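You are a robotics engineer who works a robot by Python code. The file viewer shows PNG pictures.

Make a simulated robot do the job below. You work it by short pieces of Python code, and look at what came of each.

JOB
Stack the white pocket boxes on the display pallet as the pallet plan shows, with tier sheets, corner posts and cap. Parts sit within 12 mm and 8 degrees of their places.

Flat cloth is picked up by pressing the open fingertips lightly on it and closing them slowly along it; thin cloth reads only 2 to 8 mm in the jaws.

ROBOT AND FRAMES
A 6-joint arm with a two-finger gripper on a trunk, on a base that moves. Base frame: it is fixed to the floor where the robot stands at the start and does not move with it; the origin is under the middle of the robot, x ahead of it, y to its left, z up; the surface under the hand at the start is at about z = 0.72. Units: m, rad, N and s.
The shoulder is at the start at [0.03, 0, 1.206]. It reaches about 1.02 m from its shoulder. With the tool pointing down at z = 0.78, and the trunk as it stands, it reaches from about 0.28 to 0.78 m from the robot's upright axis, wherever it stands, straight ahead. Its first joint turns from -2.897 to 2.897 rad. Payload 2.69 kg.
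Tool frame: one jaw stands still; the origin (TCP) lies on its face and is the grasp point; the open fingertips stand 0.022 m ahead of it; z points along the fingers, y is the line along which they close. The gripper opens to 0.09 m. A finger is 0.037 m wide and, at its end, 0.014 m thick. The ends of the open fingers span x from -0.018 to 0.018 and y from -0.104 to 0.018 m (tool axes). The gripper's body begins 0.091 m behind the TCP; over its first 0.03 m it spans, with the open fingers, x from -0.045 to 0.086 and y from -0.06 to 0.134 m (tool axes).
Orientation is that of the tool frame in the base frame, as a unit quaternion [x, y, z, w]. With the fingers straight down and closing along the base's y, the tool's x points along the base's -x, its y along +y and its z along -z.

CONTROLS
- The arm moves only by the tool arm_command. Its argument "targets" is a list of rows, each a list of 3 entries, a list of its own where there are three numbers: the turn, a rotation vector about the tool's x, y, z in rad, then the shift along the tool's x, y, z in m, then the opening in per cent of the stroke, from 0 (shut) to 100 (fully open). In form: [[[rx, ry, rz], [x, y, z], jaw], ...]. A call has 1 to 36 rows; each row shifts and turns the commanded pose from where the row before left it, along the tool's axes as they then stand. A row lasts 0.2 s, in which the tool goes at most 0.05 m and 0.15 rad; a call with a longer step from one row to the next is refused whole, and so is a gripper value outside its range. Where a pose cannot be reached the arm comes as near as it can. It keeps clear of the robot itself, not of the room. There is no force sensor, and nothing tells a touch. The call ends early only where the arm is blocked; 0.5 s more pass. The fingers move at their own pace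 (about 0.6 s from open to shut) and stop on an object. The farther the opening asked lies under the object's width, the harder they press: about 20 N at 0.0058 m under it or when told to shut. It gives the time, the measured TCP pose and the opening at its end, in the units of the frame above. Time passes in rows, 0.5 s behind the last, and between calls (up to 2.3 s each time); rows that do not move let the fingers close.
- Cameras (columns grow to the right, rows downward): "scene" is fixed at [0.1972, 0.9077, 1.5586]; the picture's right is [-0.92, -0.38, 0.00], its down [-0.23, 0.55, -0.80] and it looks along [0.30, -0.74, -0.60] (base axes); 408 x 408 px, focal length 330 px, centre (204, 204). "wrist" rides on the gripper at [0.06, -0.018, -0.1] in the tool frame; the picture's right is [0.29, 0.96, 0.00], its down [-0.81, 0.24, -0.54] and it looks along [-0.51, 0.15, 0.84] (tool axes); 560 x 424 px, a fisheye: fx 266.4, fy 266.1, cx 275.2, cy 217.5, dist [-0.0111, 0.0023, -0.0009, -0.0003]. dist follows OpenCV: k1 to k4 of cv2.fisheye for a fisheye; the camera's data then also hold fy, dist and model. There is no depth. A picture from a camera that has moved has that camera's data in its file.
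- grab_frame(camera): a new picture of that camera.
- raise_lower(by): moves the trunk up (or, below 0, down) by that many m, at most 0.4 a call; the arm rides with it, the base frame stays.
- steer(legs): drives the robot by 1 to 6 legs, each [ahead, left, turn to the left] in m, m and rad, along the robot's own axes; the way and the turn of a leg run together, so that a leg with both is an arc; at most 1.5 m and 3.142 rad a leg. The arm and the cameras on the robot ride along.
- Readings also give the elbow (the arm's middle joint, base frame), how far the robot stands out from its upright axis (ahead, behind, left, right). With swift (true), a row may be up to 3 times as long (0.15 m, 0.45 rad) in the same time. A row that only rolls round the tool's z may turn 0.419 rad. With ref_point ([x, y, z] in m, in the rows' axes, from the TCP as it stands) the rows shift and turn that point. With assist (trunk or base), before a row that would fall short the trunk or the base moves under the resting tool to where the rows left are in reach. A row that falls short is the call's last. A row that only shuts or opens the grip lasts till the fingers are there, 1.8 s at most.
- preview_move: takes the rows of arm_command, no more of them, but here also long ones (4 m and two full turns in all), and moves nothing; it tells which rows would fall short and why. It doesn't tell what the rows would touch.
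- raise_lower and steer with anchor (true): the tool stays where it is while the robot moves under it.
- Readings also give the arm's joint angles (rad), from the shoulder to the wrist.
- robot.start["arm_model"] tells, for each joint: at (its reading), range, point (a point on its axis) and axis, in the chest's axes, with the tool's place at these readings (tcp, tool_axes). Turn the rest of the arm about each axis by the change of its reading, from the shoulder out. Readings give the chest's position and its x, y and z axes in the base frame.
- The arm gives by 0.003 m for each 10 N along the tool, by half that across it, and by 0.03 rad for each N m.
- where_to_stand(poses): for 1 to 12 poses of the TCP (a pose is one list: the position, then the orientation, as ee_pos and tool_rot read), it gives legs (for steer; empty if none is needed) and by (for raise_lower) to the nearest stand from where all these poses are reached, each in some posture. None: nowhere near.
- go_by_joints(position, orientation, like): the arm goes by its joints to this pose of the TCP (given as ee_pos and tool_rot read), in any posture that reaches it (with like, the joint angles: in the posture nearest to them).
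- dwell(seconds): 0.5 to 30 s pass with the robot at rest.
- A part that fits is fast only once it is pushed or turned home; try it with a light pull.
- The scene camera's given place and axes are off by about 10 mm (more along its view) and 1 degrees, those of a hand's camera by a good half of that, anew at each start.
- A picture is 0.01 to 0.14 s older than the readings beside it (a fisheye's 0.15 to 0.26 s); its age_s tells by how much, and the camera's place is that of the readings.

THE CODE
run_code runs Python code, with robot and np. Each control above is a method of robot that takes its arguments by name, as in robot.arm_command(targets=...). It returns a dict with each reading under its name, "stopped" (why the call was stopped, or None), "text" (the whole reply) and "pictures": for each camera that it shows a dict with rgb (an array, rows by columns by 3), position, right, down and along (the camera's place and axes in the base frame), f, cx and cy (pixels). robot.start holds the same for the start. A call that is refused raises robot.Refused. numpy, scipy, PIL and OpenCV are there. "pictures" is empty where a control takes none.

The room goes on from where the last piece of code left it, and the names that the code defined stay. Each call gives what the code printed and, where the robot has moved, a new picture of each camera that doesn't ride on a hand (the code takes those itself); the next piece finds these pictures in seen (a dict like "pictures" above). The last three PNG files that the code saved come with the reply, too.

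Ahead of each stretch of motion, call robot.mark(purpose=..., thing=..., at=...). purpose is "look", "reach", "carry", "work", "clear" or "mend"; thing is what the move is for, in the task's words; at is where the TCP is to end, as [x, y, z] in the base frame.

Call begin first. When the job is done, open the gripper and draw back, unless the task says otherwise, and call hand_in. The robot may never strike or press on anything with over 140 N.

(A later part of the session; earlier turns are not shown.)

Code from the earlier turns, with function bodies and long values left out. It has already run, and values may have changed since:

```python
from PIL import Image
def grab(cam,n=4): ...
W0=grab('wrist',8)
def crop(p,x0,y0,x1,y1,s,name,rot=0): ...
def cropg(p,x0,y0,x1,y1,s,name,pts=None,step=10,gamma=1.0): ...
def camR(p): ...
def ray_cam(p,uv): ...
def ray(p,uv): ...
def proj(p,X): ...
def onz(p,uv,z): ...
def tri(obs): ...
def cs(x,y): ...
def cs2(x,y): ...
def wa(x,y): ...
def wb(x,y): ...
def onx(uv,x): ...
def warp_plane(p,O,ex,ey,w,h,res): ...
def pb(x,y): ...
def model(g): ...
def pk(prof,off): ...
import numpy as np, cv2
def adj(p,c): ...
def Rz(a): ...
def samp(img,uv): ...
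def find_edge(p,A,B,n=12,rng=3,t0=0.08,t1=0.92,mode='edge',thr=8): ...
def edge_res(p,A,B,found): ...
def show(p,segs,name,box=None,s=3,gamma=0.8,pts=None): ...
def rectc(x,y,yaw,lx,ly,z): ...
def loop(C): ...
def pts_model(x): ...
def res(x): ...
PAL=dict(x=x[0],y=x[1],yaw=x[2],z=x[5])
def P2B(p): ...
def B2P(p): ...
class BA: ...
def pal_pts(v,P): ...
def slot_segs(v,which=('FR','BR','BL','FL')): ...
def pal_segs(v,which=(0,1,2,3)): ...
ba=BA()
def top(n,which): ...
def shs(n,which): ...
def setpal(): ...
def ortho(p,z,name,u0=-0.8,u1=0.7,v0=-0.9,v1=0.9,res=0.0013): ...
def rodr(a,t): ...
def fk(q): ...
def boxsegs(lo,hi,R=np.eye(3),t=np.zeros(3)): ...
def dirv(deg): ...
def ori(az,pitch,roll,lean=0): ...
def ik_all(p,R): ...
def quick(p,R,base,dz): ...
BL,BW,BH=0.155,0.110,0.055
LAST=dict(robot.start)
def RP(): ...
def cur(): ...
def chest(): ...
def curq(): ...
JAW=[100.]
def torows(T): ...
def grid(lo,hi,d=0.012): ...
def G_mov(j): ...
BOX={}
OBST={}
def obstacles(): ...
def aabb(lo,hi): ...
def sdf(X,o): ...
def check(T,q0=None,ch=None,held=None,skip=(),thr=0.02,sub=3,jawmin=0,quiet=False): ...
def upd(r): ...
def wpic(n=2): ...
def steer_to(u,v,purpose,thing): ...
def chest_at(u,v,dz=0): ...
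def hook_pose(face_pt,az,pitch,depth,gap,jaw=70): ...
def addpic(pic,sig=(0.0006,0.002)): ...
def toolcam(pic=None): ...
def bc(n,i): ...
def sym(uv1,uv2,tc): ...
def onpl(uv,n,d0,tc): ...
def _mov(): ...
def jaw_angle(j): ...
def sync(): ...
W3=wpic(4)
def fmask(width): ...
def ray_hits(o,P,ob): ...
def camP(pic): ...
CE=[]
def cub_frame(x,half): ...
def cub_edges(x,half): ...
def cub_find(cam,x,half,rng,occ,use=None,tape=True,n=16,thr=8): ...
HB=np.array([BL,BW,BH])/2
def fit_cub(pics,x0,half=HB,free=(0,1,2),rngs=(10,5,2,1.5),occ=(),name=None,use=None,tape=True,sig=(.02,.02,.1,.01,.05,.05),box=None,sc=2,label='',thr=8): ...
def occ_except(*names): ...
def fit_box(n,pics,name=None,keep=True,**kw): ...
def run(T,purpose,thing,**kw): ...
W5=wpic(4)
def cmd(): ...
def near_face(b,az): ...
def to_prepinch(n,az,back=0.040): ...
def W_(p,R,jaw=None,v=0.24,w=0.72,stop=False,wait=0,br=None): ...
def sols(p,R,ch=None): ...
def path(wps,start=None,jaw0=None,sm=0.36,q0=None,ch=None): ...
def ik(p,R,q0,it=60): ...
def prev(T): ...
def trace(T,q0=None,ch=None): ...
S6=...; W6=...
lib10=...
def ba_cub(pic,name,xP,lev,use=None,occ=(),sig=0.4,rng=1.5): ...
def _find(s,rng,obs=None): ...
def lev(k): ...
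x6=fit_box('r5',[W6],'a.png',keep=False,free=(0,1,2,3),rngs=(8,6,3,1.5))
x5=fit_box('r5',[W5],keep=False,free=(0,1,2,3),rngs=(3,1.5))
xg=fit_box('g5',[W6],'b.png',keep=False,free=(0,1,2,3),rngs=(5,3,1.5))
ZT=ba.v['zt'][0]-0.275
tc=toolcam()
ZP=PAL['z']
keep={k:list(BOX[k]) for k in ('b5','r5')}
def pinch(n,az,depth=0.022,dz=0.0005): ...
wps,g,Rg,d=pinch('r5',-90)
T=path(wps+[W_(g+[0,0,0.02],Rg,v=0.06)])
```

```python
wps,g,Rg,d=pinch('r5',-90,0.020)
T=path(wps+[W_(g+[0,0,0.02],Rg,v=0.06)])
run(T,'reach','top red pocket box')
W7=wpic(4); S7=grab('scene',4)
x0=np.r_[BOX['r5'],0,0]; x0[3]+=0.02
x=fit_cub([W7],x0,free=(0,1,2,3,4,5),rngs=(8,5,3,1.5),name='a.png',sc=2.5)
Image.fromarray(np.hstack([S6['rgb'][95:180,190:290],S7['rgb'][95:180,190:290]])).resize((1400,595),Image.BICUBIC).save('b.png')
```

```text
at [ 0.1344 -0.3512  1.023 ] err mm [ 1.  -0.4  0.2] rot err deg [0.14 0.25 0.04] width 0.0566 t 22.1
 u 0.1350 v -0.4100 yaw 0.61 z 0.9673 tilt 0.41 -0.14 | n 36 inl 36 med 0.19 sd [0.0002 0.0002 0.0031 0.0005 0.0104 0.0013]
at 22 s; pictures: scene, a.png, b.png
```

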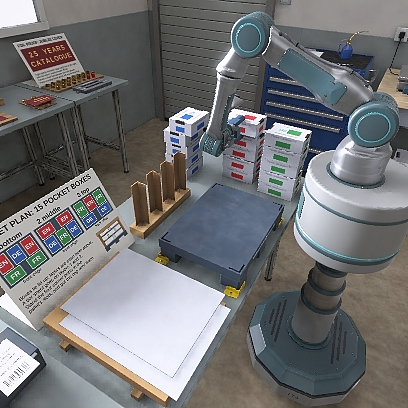

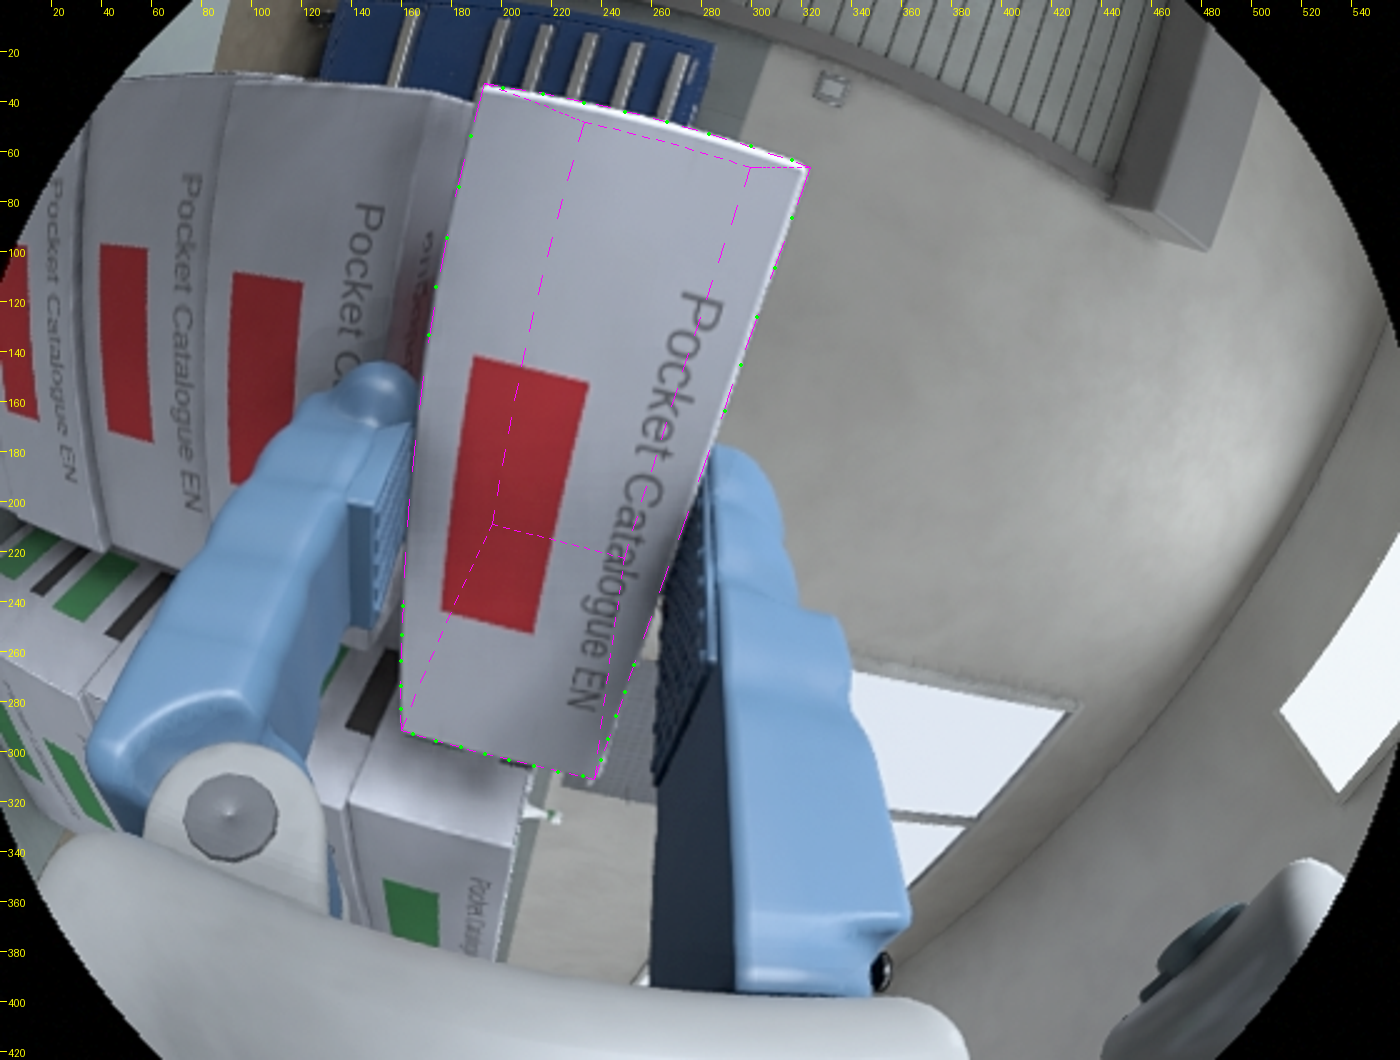

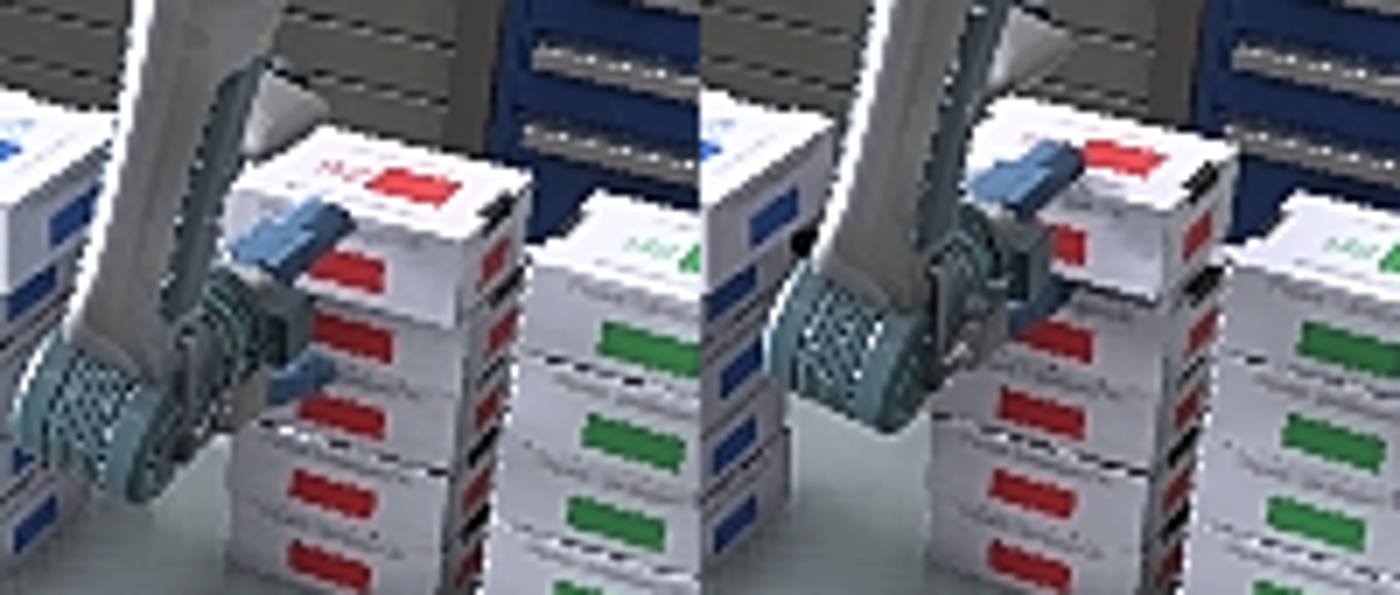

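```python
def inhand(x):
    p,R=cur(); c,Rb=cub_frame(x,HB); return R.T@(c-p),R.T@Rb
HELD=inhand(x); print(HELD)
def basepos(): return B2P(LAST['robot x, y, heading'][:2]+[0])[:2]
def prev_at(base,dz,poses):
    """preview of poses as they would be from another stand"""
    sh=np.r_[np.array(base)-basepos(),dz]; p,R=cmd()
    T=([p]+[np.array(a)-sh for a,b in poses],[R]+[b for a,b in poses],[JAW[0]]*(len(poses)+1))
    return robot.preview_move(targets=torows(T))['text']
for base in ((-0.41,0.09),(-0.41,0.13),(-0.41,0.17),(-0.41,0.22)):
  for dz in (0,-0.1):
    p,R=cmd(); sh=np.r_[np.array(base)-basepos(),dz]
    poses=[([0.058,0.12,0.95],ori(-90,2,90)),([0.058,0.23,0.858],ori(-90,2,90)),([0.058,0.26,0.858],ori(-90,2,90))]
    print(base,dz,round(np.degrees(quick(np.array(poses[1][0]),poses[1][1],base,dz)[1])),prev_at(base,dz,poses))
```

```text
(array([-0.0006, -0.0281,  0.0589]), array([[ 0.9999,  0.012 , -0.0069],
       [ 0.0068,  0.0047,  1.    ],
       [ 0.012 , -0.9999,  0.0046]]))
(-0.41, 0.09) 0 105 every row is in reach
(-0.41, 0.09) -0.1 106 every row is in reach
(-0.41, 0.13) 0 101 every row is in reach
(-0.41, 0.13) -0.1 103 every row is in reach
(-0.41, 0.17) 0 98 every row is in reach
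(-0.41, 0.17) -0.1 100 every row is in reach
(-0.41, 0.22) 0 95 every row is in reach
(-0.41, 0.22) -0.1 96 every row is in reach
at 22 s; pictures: scene
```

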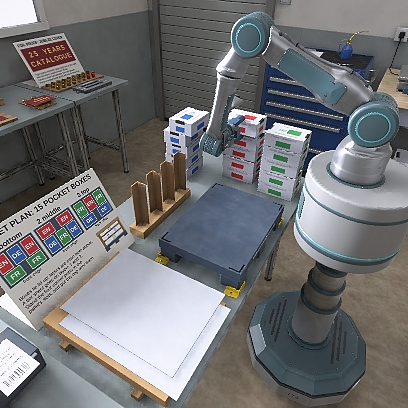

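```python
del BOX['r5']
r=steer_to(-0.41,0.10,'carry','red EN pocket box')
r=robot.dwell(seconds=0.5) if False else None
lib11=r'''
def heldpts(): return grid(-HB,HB,0.025)@HELD[1].T+HELD[0]
def tool_for(center,az,pitch=1.0):
    """tool pose that puts the held box square, its middle at center=(u,v,z of its bottom); the far edge is lowest"""
    R=ori(az,pitch,90); Rb=R@HELD[1]; yaw=np.arctan2(Rb[1,0],Rb[0,0]); d=(yaw+np.pi/4)%(np.pi/2)-np.pi/4; R=Rz(-d)@R
    p=np.array([center[0],center[1],0])-R@HELD[0]; C=grid(-HB,HB,1)@HELD[1].T+HELD[0]
    p[2]=center[2]-np.sort((C@R.T)[:,2])[:4].mean()
    return p,R
'''
exec(lib11)
pt,Rt=tool_for([0.058,0.169,ZP],-90,0.5); print(pt)
pc,Rc=cmd()
T=path([W_(pt+[0,0,0.06],Rt),W_(pt+[0,0,0.012],Rt,v=0.1)]); q,bad,mg,w=check(T,held=heldpts(),jawmin=63); print(prev(T))
```

```text
time: 24.1
ee_pos: [0.5496, -0.0564, 1.0228]
tool_rot: [0.707, -0.035, -0.033, 0.706]
width: 0.0566
joint angles: [0.019, 1.018, 0.0, 1.93, 1.648, -1.585, 1.384]
elbow: [0.4563, 0.1848, 1.3871]
trunk travel left (down, up): [-0.275, 0.265]
robot x, y, heading: [0.0589, 0.1904, 0.005]
stands out: [0.586, 0.27, 0.27, 0.271]
chest position: [0.0664, 0.1891, 1.2057]
chest axes: [[1.0, 0.001, -0.004], [-0.0009, 1.0, 0.0013], [0.004, -0.0013, 1.0]]
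base [-0.4109  0.1038  0.    ]
[0.0579 0.2276 0.8591]
rows 12 unreachable rows [] limit margins [2.29 0.61 0.65 0.64 0.25 1.6 ] max dq/row [0.09 0.05 0.09 0.09 0.04 0.02] q end [-0.57  1.45  1.38  2.23 -1.76  1.33]
  near: mov-pallet 7mm@11, held-pallet 11mm@11, mov-sh1 20mm@11
every row is in reach
at 24 s; pictures: scene
```

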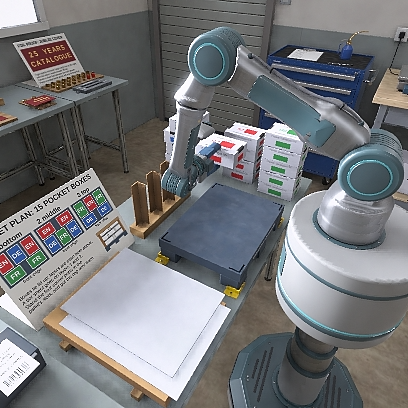

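```python
run(T,'carry','red EN pocket box')
W8=wpic(4); S8=grab('scene',4)
p,R=cur(); c=p+R@HELD[0]; x0=np.r_[c[0],c[1],0,c[2]-BH/2,0,0]
x=fit_cub([W8],x0,free=(0,1,2,3,4,5),rngs=(5,3,1.5)); print(inhand(x))
palsegs=lambda: boxsegs([-.15,-.2,ZP-0.03],[.15,.2,ZP])+[(B2P(a),B2P(b)) for a,b in slot_segs(ba.v)]
show(camP(W8),palsegs()+cub_edges(x,HB),'a.png',s=2.5)
```

```text
at [0.0576 0.2292 0.8703] err mm [-0.3  1.6 -0.8] rot err deg [-0.17 -0.15  0.04] width 0.0566 t 27.2
 u 0.0585 v 0.1717 yaw 0.56 z 0.8142 tilt 0.65 -0.27 | n 36 inl 33 med 0.18 sd [0.0002 0.0002 0.003  0.0006 0.0113 0.0013]
(array([ 0.    , -0.0282,  0.0577]), array([[ 1.    ,  0.003 , -0.0023],
       [ 0.0022,  0.0055,  1.    ],
       [ 0.003 , -1.    ,  0.0055]]))
at 27 s; pictures: scene, a.png
```

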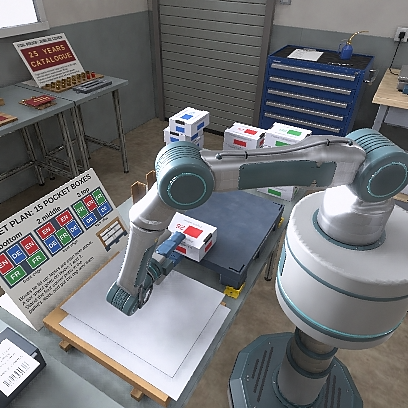

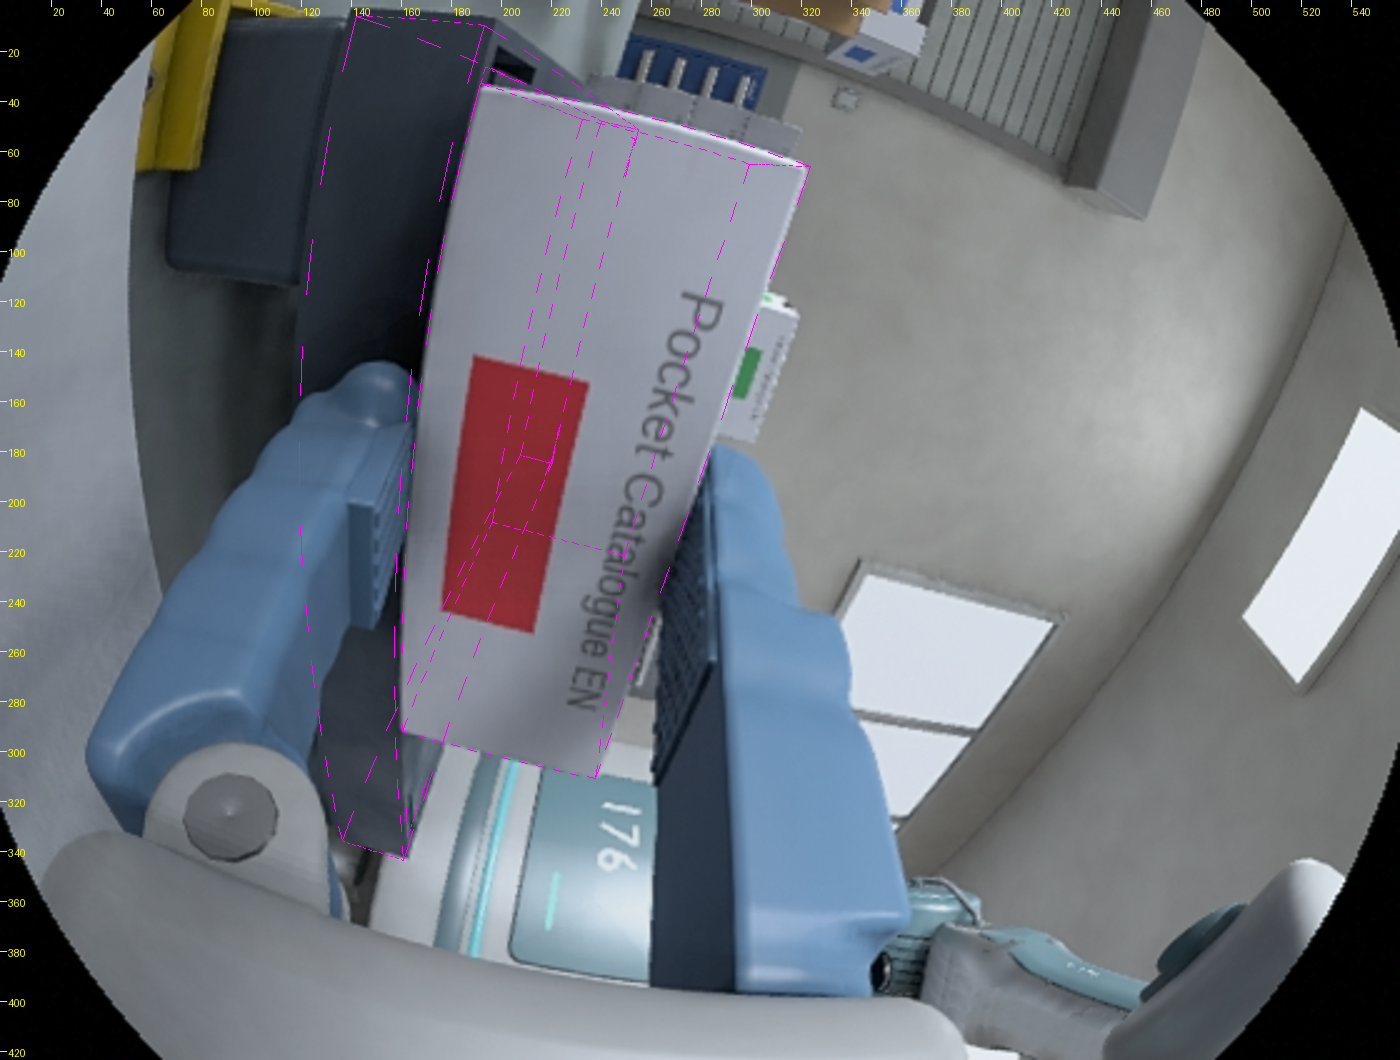

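```python
HELD=inhand(x)
lib12=r'''
TIP=np.array([-0.015,-0.030,0.022]); PUSH_PITCH=55
def push_pose(face_uv,zdeck,az,pitch=None,h=0.027,roll=0,dyaw=0):
    R=Rz(np.radians(dyaw))@ori(az,pitch or PUSH_PITCH,roll); t=TIP*([1,1,1] if roll==0 else [-1,1,1])
    return np.array([face_uv[0],face_uv[1],zdeck+h])-R@t,R
def release(pt,Rt,az,back=0.030):
    d=dirv(az)
    return [W_(pt+[0,0,0.002],Rt,v=0.06),W_(pt,Rt,v=0.02,stop=True),W_(pt,Rt,76,wait=0.3),W_(pt+[0,0,0.003],Rt,v=0.04),W_(pt-d*back+[0,0,0.006],Rt,v=0.12)]
'''
exec(lib12)
pt,Rt=tool_for([0.058,0.170,ZP+0.0003],-90,0.5)
pp,Rp=push_pose([0.058,0.170+BW/2+0.012],ZP,-90)
wps=release(pt,Rt,-90)+[W_(pt+[0.01,0.05,0.03],ori(-90,20,60),68),W_(pp+[0,0.01,0.012],Rp,61),W_(pp,Rp,v=0.1)]
T=path(wps); BOX['r5']=[0.058,0.170,0,ZP]
q,bad,mg,w=check(T,jawmin=63,to=7); q,bad,mg,w=check(T,frm=8); print(prev(T)); trace(T)
```

```text
rows 23 unreachable rows [] limit margins [2.25 0.59 0.86 0.41 0.23 1.68] max dq/row [0.03 0.05 0.05 0.04 0.09 0.16] q end [-0.43  1.06  1.7   2.44 -0.86 -0.42]
  near: mov-r5 -7mm@0, fix-r5 1mm@3, mov-sh1 3mm@7, mov-pallet 6mm@2, mov-cap 11mm@6, mov-sh2 14mm@7
rows 23 unreachable rows [] limit margins [2.25 0.59 0.86 0.41 0.23 1.68] max dq/row [0.03 0.05 0.05 0.04 0.09 0.16] q end [-0.43  1.06  1.7   2.44 -0.86 -0.42]
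  near: mov-sh1 -0mm@9, fix-r5 7mm@8, mov-cap 11mm@8, mov-r5 12mm@22, mov-sh2 13mm@8
every row is in reach
0 [0.058 0.229 0.87 ] az -89 pitch 1 [-0.57  1.44  1.39  2.23 -1.76  1.33] 45
1 [0.058 0.229 0.867] az -89 pitch 1 [-0.57  1.45  1.37  2.23 -1.76  1.32] 45
2 [0.058 0.228 0.862] az -90 pitch 0 [-0.56  1.47  1.36  2.23 -1.76  1.32] 45
3 [0.058 0.227 0.86 ] az -90 pitch 0 [-0.56  1.47  1.35  2.23 -1.76  1.32] 45
4 [0.058 0.227 0.86 ] az -90 pitch 0 [-0.56  1.47  1.35  2.23 -1.76  1.32] 50
5 [0.058 0.227 0.86 ] az -90 pitch 0 [-0.56  1.47  1.35  2.23 -1.76  1.32] 65
6 [0.058 0.227 0.86 ] az -90 pitch 0 [-0.56  1.47  1.35  2.23 -1.76  1.32] 76
7 [0.058 0.231 0.861] az -90 pitch 0 [-0.57  1.47  1.35  2.23 -1.76  1.32] 76
8 [0.058 0.245 0.865] az -90 pitch 1 [-0.59  1.47  1.32  2.25 -1.78  1.3 ] 76
9 [0.059 0.259 0.868] az -89 pitch 3 [-0.61  1.45  1.32  2.26 -1.76  1.22] 75
10 [0.061 0.264 0.874] az -89 pitch 7 [-0.61  1.4   1.36  2.28 -1.7   1.11] 73
11 [0.063 0.269 0.879] az -89 pitch 12 [-0.61  1.35  1.4   2.3  -1.63  0.98] 71
12 [0.066 0.273 0.885] az -89 pitch 16 [-0.61  1.3   1.43  2.33 -1.57  0.85] 70
13 [0.068 0.276 0.887] az -89 pitch 20 [-0.6   1.25  1.46  2.34 -1.5   0.72] 68
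14 [0.07  0.277 0.885] az -88 pitch 24 [-0.59  1.22  1.5   2.34 -1.42  0.6 ] 67
15 [0.073 0.276 0.88 ] az -86 pitch 28 [-0.59  1.18  1.55  2.33 -1.34  0.49] 66
16 [0.075 0.275 0.875] az -85 pitch 33 [-0.58  1.15  1.59  2.32 -1.25  0.37] 65
17 [0.078 0.275 0.871] az -84 pitch 37 [-0.56  1.12  1.63  2.33 -1.17  0.25] 65
18 [0.08  0.274 0.866] az -84 pitch 41 [-0.54  1.1   1.66  2.34 -1.09  0.11] 64
19 [0.082 0.273 0.862] az -85 pitch 46 [-0.51  1.07  1.68  2.36 -1.01 -0.04] 63
20 [0.085 0.273 0.857] az -86 pitch 50 [-0.49  1.06  1.69  2.4  -0.95 -0.2 ] 62
21 [0.087 0.271 0.852] az -89 pitch 53 [-0.46  1.05  1.7   2.44 -0.9  -0.36] 61
22 [0.088 0.265 0.844] az -90 pitch 55 [-0.44  1.06  1.7   2.45 -0.87 -0.43] 61
23 [0.088 0.262 0.839] az -90 pitch 55 [-0.43  1.06  1.7   2.44 -0.86 -0.42] 61
at 27 s; pictures: scene
```

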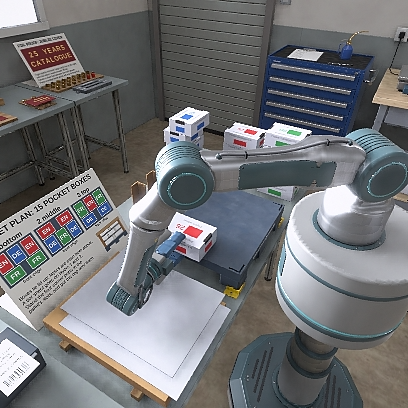

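```python
def release(pt,Rt,az,back=0.024):
    d=dirv(az)
    return [W_(pt+[0,0,0.002],Rt,v=0.06),W_(pt,Rt,v=0.02,stop=True),W_(pt,Rt,70,wait=0.35),W_(pt+[0,0,0.002],Rt,v=0.04),W_(pt-d*back+[0,0,0.004],Rt,v=0.10),W_(pt-d*(back+0.008)+[0,0,0.014],Rt,v=0.15)]
wps=release(pt,Rt,-90)+[W_(pt+[0.01,0.045,0.03],ori(-90,20,60),66),W_(pp+[0,0.008,0.012],Rp,61),W_(pp,Rp,v=0.1)]
T=path(wps)
q,bad,mg,w=check(T,jawmin=63,frm=4)
run(T,'carry','red EN pocket box')
W9=wpic(4); S9=grab('scene',4)
x=fit_box('r5',[W9],'a.png',keep=False,free=(0,1,2,3),rngs=(8,5,3,1.5),sc=2.5)
```

```text
rows 24 unreachable rows [] limit margins [2.25 0.58 0.86 0.41 0.22 1.68] max dq/row [0.03 0.05 0.04 0.04 0.08 0.16] q end [-0.43  1.06  1.7   2.44 -0.86 -0.42]
  near: mov-r5 1mm@4, fix-r5 1mm@4, mov-sh1 6mm@7, mov-pallet 6mm@4, mov-cap 13mm@7, mov-sh2 15mm@5
at [0.0849 0.2626 0.8414] err mm [-3.1  0.7  2. ] rot err deg [ 0.14 -0.19  0.07] width 0.0547 t 32.8
r5 u 0.0583 v 0.1730 yaw -0.62 z 0.8049 tilt 0.00 0.00 | n 24 inl 22 med 0.15 sd [0.02   0.0005 0.0141 0.0002]
at 33 s; pictures: scene, a.png
```

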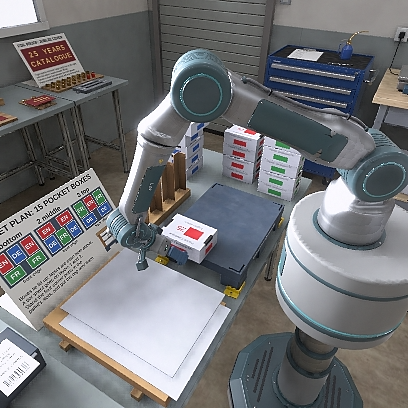

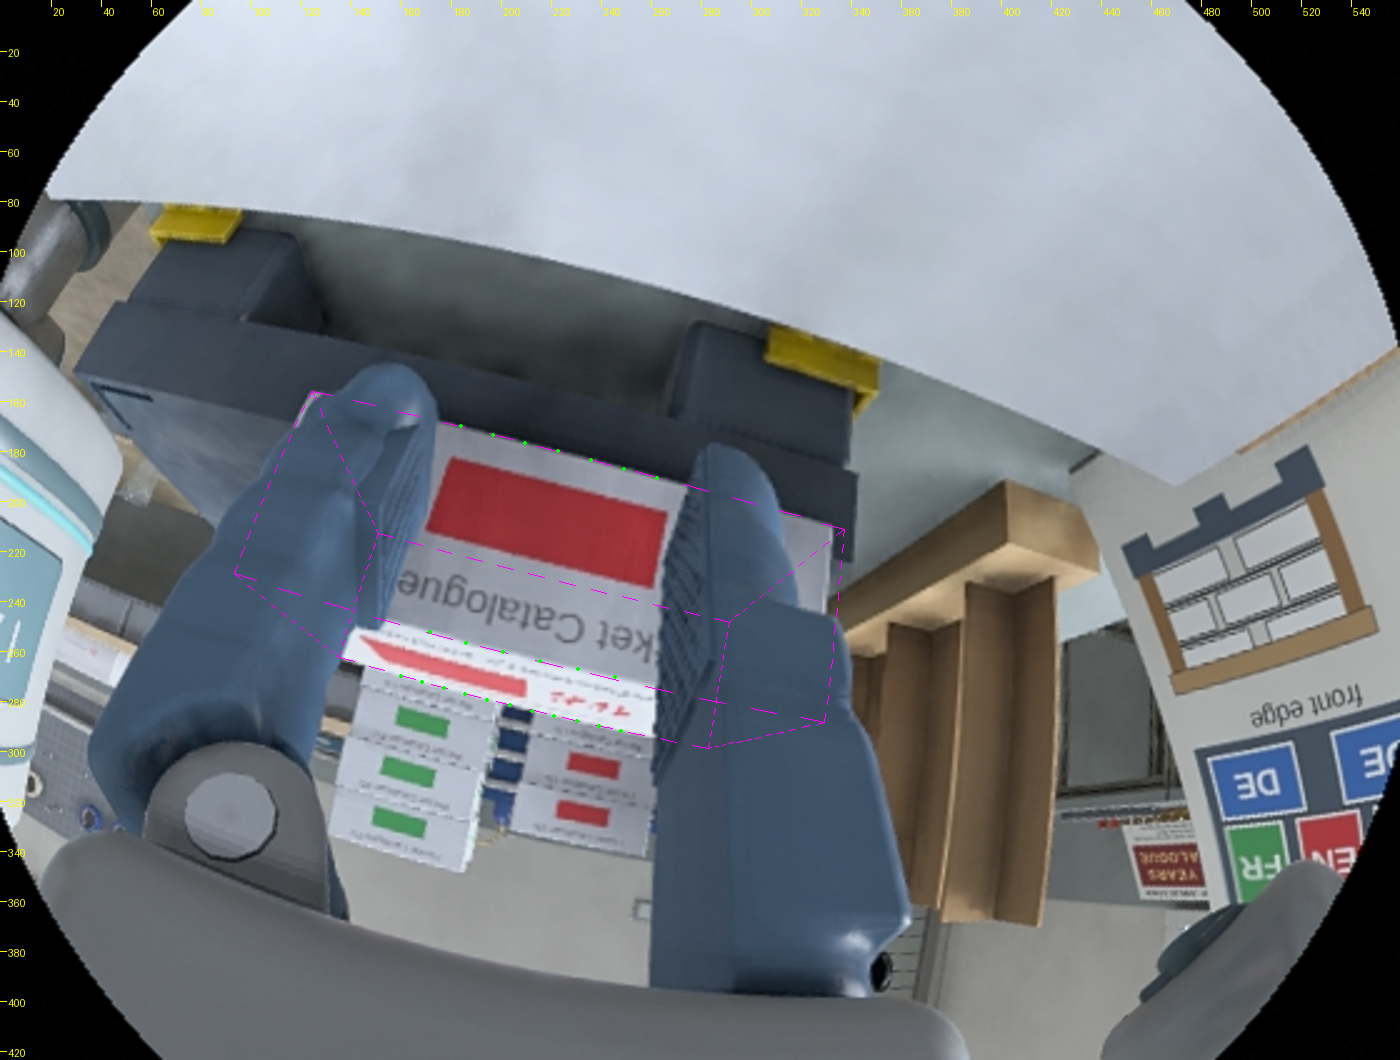

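```python
def onface(pic,x,uv,axis,sgn):
    cam=camP(pic); c,R=cub_frame(x,HB); o,d=ray(cam,uv); o=R.T@(o-c); d=R.T@d; return o+d*(sgn*HB[axis]-o[axis])/d[axis]
x8=fit_cub([W8],np.r_[0.0585,0.1717,0,0.8142,0,0],free=(0,1,2,3,5),rngs=(3,1.5))
for uv in [(473,355),(589,382),(534,634),(441,611)]: print(onface(W8,x8,np.array(uv)/2.5-.5,1,1))
x6=fit_cub([W6],np.r_[0.1347,-0.4077,0.01,0.9473,0,0],free=(0,1,2,3),rngs=(3,1.5))
for uv in [(533,317),(622,339),(571,546),(494,526)]: print(onface(W6,x6,np.array(uv)/2.5-.5,1,1))
xg=fit_box('g5',[W6],keep=False,free=(0,1,2,3),rngs=(5,3,1.5))
xr=np.r_[0.1341,-0.4396,0,0.9473,0,0]
for uv in [(291,454),(423,497),(406,515),(270,470)]: print('end',onface(W0,xr,wb(*uv),0,-1))
for uv in [(214,592),(348,638),(312,795),(188,748)]: print('top',onface(W0,xr,wb(*uv),2,1))
for uv in [(451,457),(667,512),(655,590),(426,531)]: print('W9',onface(W9,np.r_[0.058,0.171,0,ZP,0,0],np.array(uv)/2.5-.5,1,1))
show(camP(W9),palsegs()+boxsegs([-0.136,0.269,0.776],[0.237,0.543,0.779]),'a.png',s=2.5,gamma=0.6)
```

```text
u 0.0585 v 0.1718 yaw 0.57 z 0.8148 tilt 0.00 -0.28 | n 36 inl 32 med 0.18 sd [0.0002 0.0002 0.003  0.0001 0.0014]
[ 0.0303  0.055  -0.0183]
[0.0306 0.055  0.0032]
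[-0.0295  0.055   0.0037]
[-0.03    0.055  -0.0182]
 u 0.1347 v -0.4078 yaw 1.37 z 0.9472 tilt 0.00 0.00 | n 44 inl 41 med 0.17 sd [0.0002 0.0003 0.0042 0.0001]
[ 0.0301  0.055  -0.0183]
[0.0301 0.055  0.003 ]
[-0.0297  0.055   0.0035]
[-0.0296  0.055  -0.0184]
g5 u -0.0613 v -0.4038 yaw -0.32 z 0.9472 tilt 0.00 0.00 | n 57 inl 46 med 0.16 sd [0.001  0.0005 0.0031 0.0001]
end [-0.0775 -0.0228 -0.0175]
end [-0.0775  0.0208 -0.0194]
end [-0.0775  0.0218  0.0012]
end [-0.0775 -0.021   0.0025]
top [-0.0479 -0.0198  0.0275]
top [-0.0485  0.0216  0.0275]
top [0.0032 0.0224 0.0275]
top [ 0.0032 -0.0193  0.0275]
W9 [-0.031   0.055  -0.0174]
W9 [ 0.0282  0.055  -0.0173]
W9 [0.0292 0.055  0.0045]
W9 [-0.0308  0.055   0.0042]
at 33 s; pictures: a.png
```

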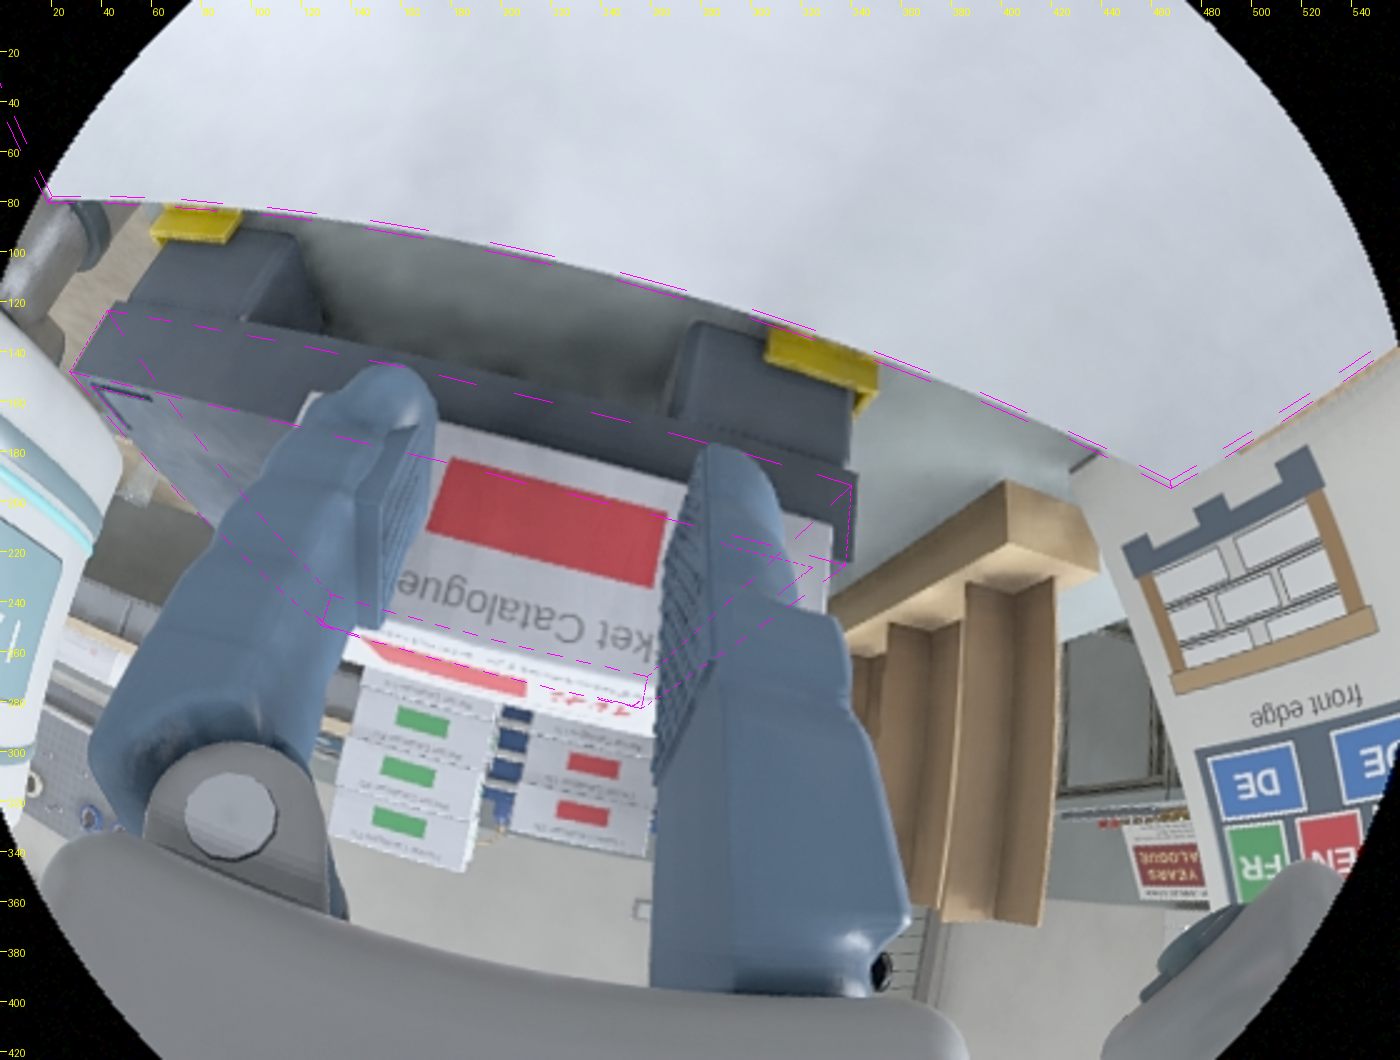

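```python
lib13=r'''
LAB=[]
for ax,hw in ((1,0.030),(0,0.0215)):
    for s in (-1,1):
        n=np.zeros(3); n[ax]=s; t=np.zeros(3); t[1-ax]=1; o=n*HB
        C=[o+t*a+[0,0,z] for a,z in ((-hw,-0.0183),(hw,-0.0183),(hw,0.0034),(-hw,0.0034))]
        LAB+=[(C[i],C[(i+1)%4],n) for i in range(4)]
def cub_edges(x,half):
    c,R=cub_frame(x,half); E=[(c+R@(a*half),c+R@(b*half)) for a,b,_,_,_ in CE]
    if half is HB: E+=[(c+R@a,c+R@b) for a,b,n in LAB]
    return E
_cub_find=cub_find
def cub_find(cam,x,half,rng,occ,use=None,tape=True,n=16,thr=8):
    out=_cub_find(cam,x,half,rng,occ,use,tape,n,thr)
    if half is not HB: return out
    c,R=cub_frame(x,half)
    for a,b,nn in LAB:
        A,B=c+R@a,c+R@b; d=cam['position']-(A+B)/2; d/=np.linalg.norm(d)
        uv=proj(cam,[A,B]); L=np.linalg.norm(uv[0]-uv[1])
        if d@(R@nn)<0.25 or L<7: out.append([]); continue
        F=find_edge(cam,A,B,int(np.clip(L/5,2,12)),min(rng,max(1.5,L/3)),0.12,0.88,thr=20)
        if F:
            P=A+np.array([g[0] for g in F])[:,None]*(B-A); ok=np.ones(len(F),bool)
            for ob in occ: ok&=~ray_hits(cam['position'],P,ob)
            if 'mask' in cam: ok&=np.array([cam['mask'][int(np.clip(round(g[1][1]),0,423)),int(np.clip(round(g[1][0]),0,559))] for g in F])
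            F=[g for g,k in zip(F,ok) if k]
        out.append(F)
    return out
def pseg(*pairs): return lambda v:[tuple(pal_pts(v,[[a[0]*v['pald'][0]/2,a[1]*v['pald'][1]/2,a[2]*v['deck'][0]],[b[0]*v['pald'][0]/2,b[1]*v['pald'][1]/2,b[2]*v['deck'][0]]])) for a,b in pairs]
'''
exec(lib13)
ba.add('deck',[0.034],0.003)
addpic(W8); addpic(W9); n0=len(ba.obs)
ba.see(W9,pseg(((-1,1,0),(-1,1,-1)),((1,1,0),(1,1,-1))),n=6,t0=0.15,t1=0.85,tag='vert9')
ba.see(W9,pseg(((-1,1,0),(-1,0.2,0))),n=8,tag='front9'); ba.see(W9,pseg(((-1,1,0),(-0.2,1,0))),n=8,tag='left9')
ba.see(W9,pseg(((-0.5,1,-1),(-0.2,1,-1)),((0.15,1,-1),(0.5,1,-1))),n=5,tag='low9')
ba.see(W9,lambda v:slot_segs(v,('FL',)),'line',n=5,t0=0.25,t1=0.85,tag='slot9')
ba.see(W8,pseg(((1,1,0),(1,1,-1)),((-1,1,0),(-1,1,-1))),n=6,t0=0.15,t1=0.85,tag='vert8')
ba.see(W8,pseg(((1,1,0),(1,0.8,0)),((0.85,1,0),(1,1,0)),((-1,1,0),(-0.6,1,0)),((-1,1,0),(-1,0.4,0))),n=5,tag='top8')
for rng in (3,2): ba.find(rng,ba.obs[n0:]); ba.solve(verbose=False)
ba.report(ba.obs[n0:]); print(ba.v['pal'],ba.v['cW'],ba.v['deck'],ba.v[W8['key']],ba.v[W9['key']])
ba.draw(W9,'a.png',(0,80,380,280),3.6); ba.draw(W8,'b.png',(90,0,260,360),3.6)
setpal(); ZP=PAL['z']; print(toolcam()['position'])
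x=fit_box('r5',[W9],'c.png',keep=False,free=(0,1,2),rngs=(4,3,1.5),sc=2)
```

```text
vert9 12 rms 0.13 | front9 7 rms 0.95 | left9 6 rms 0.14 | low9 6 rms 0.11 | slot9 10 rms 0.10 | vert8 11 rms 0.21 | top8 15 rms 0.47 | 
[ 0.4555  0.0384 -0.1225  0.8036] [ 0.0027 -0.0055 -0.0134 -0.0107 -0.0035 -0.0013] [0.035] [-0.001   0.0001 -0.0003 -0.0001 -0.0007 -0.0006] [-0.0005  0.0005  0.0002  0.0004 -0.0002  0.0004]
[ 0.0734 -0.0198 -0.1085]
r5 u 0.0622 v 0.1663 yaw -1.49 z 0.8030 tilt 0.00 0.00 | n 30 inl 21 med 0.28 sd [0.0005 0.0002 0.0119]
at 33 s; pictures: a.png, b.png, c.png
```

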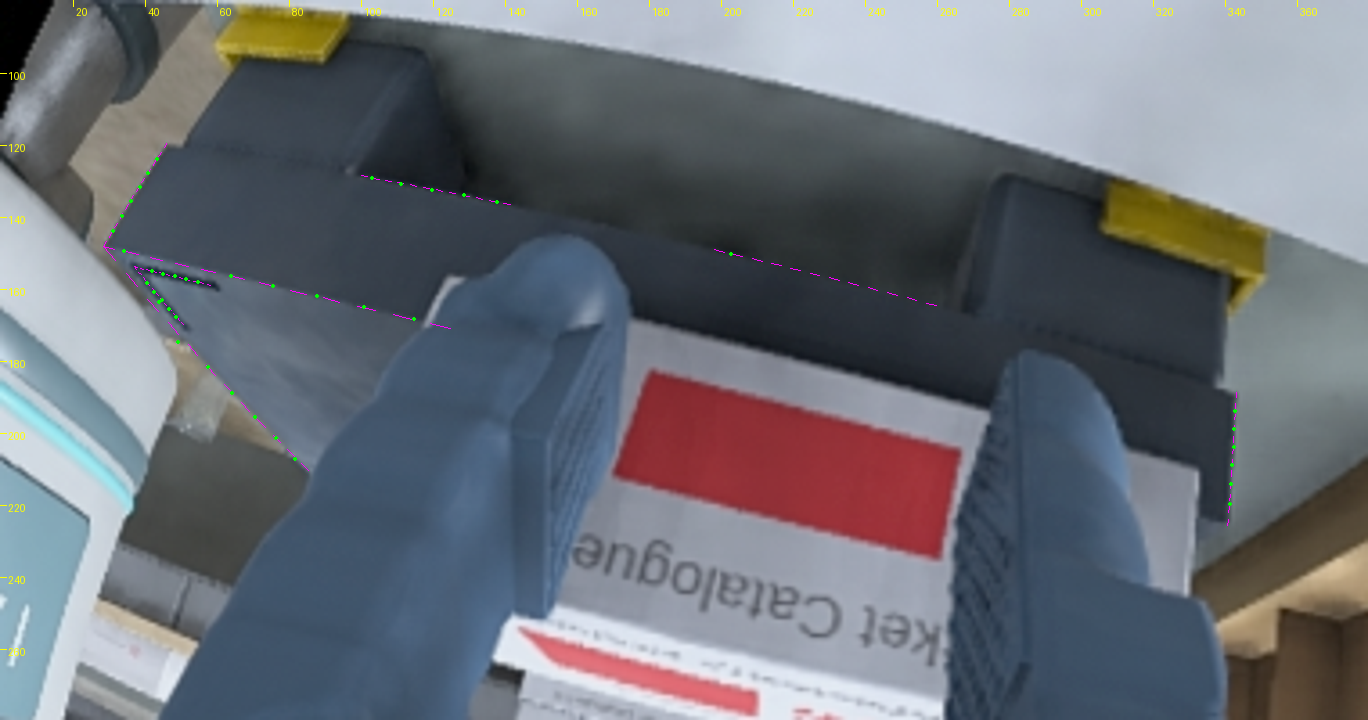

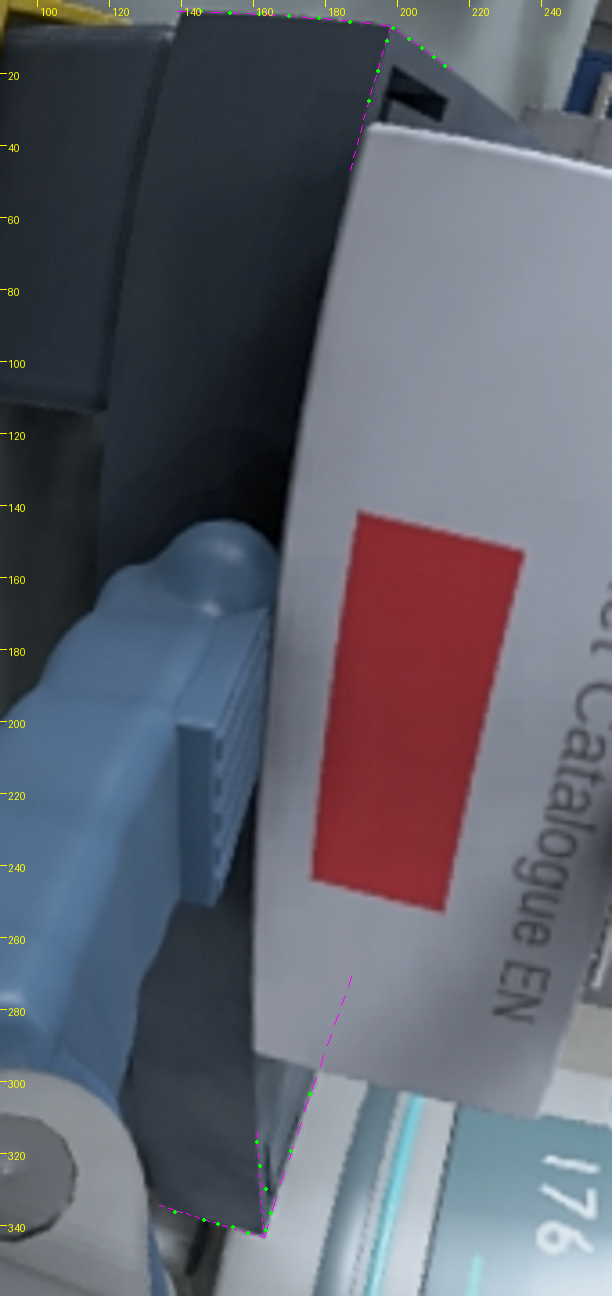

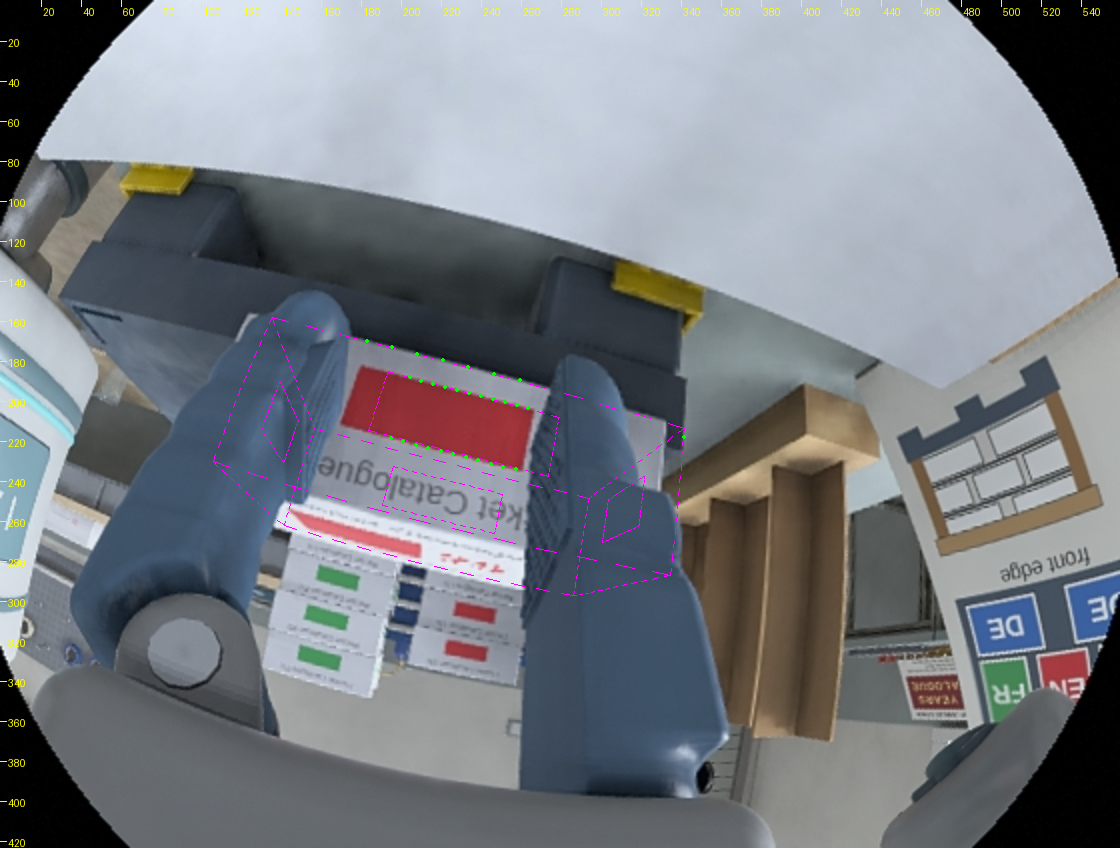

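```python
x=fit_box('r5',[W9],'c.png',keep=False,free=(0,1,2,3),rngs=(10,6,3,1.5),sc=2)
x8=fit_cub([W8],np.r_[0.0585,0.1717,0,0.8142,0,0],free=(0,1,2,3,5),rngs=(5,3,1.5))
print(cur()[0])
```

```text
r5 u 0.0545 v 0.1719 yaw -0.63 z 0.8056 tilt 0.00 0.00 | n 53 inl 53 med 0.13 sd [0.0005 0.0004 0.0093 0.0002]
 u 0.0562 v 0.1718 yaw 0.40 z 0.8133 tilt 0.00 -0.32 | n 76 inl 72 med 0.15 sd [0.0002 0.0001 0.0023 0.     0.0013]
[0.0833 0.2624 0.8414]
at 33 s; pictures: c.png
```

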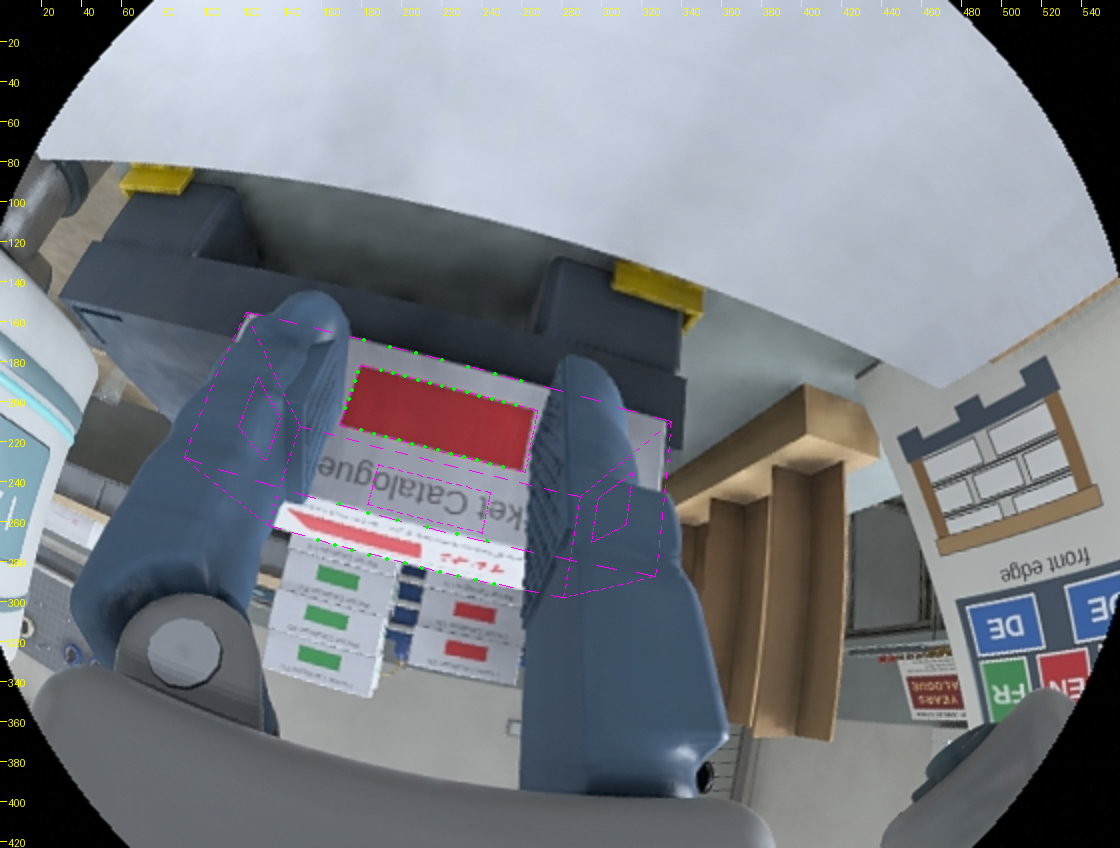

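```python
BOX['r5']=[0.055,0.170,0,ZP]
p1,Rp=push_pose([0.055,0.170+BW/2+0.001],ZP,-90); p2,_=push_pose([0.058,-0.128+BW/2+0.015],ZP,-90)
T=path([W_(p1,Rp,v=0.06),W_(p1+[0,-0.01,0],Rp,v=0.06),W_(p2+[0,0.015,0],Rp,v=0.14),W_(p2,Rp,v=0.06)])
check(T,skip=('r5',)); print(prev(T))
run(T,'carry','red EN pocket box')
W10=wpic(4); S10=grab('scene',4)
BOX['r5']=[0.058,-0.113,0,ZP]
x=fit_box('r5',[W10],'a.png',keep=False,free=(0,1,2,3),rngs=(10,6,3,1.5),sc=2.5)
xs=fit_box('r5',[S10],'b.png',keep=False,free=(0,1,2),rngs=(2,1.5),sc=8,box=(180,160,300,260))
```

```text
rows 15 unreachable rows [] limit margins [2.43 1.   0.6  0.42 1.15 2.58] max dq/row [0.06 0.01 0.04 0.06 0.03 0.02] q end [ 0.14  0.99  1.97  1.81 -0.63 -0.31]
  near: fix-pallet 10mm@4, mov-pallet 10mm@4
every row is in reach
at [ 0.0895 -0.0352  0.8395] err mm [ 1.5 -2.1 -0.5] rot err deg [ 0.29 -0.07 -0.01] width 0.0547 t 36.0
r5 u 0.0552 v -0.1145 yaw -1.03 z 0.8059 tilt 0.00 0.00 | n 58 inl 46 med 0.28 sd [0.0003 0.0004 0.0073 0.0002]
r5 u 0.0548 v -0.1163 yaw -3.11 z 0.8036 tilt 0.00 0.00 | n 96 inl 80 med 0.14 sd [0.0004 0.0005 0.0069]
at 36 s; pictures: scene, a.png, b.png
```

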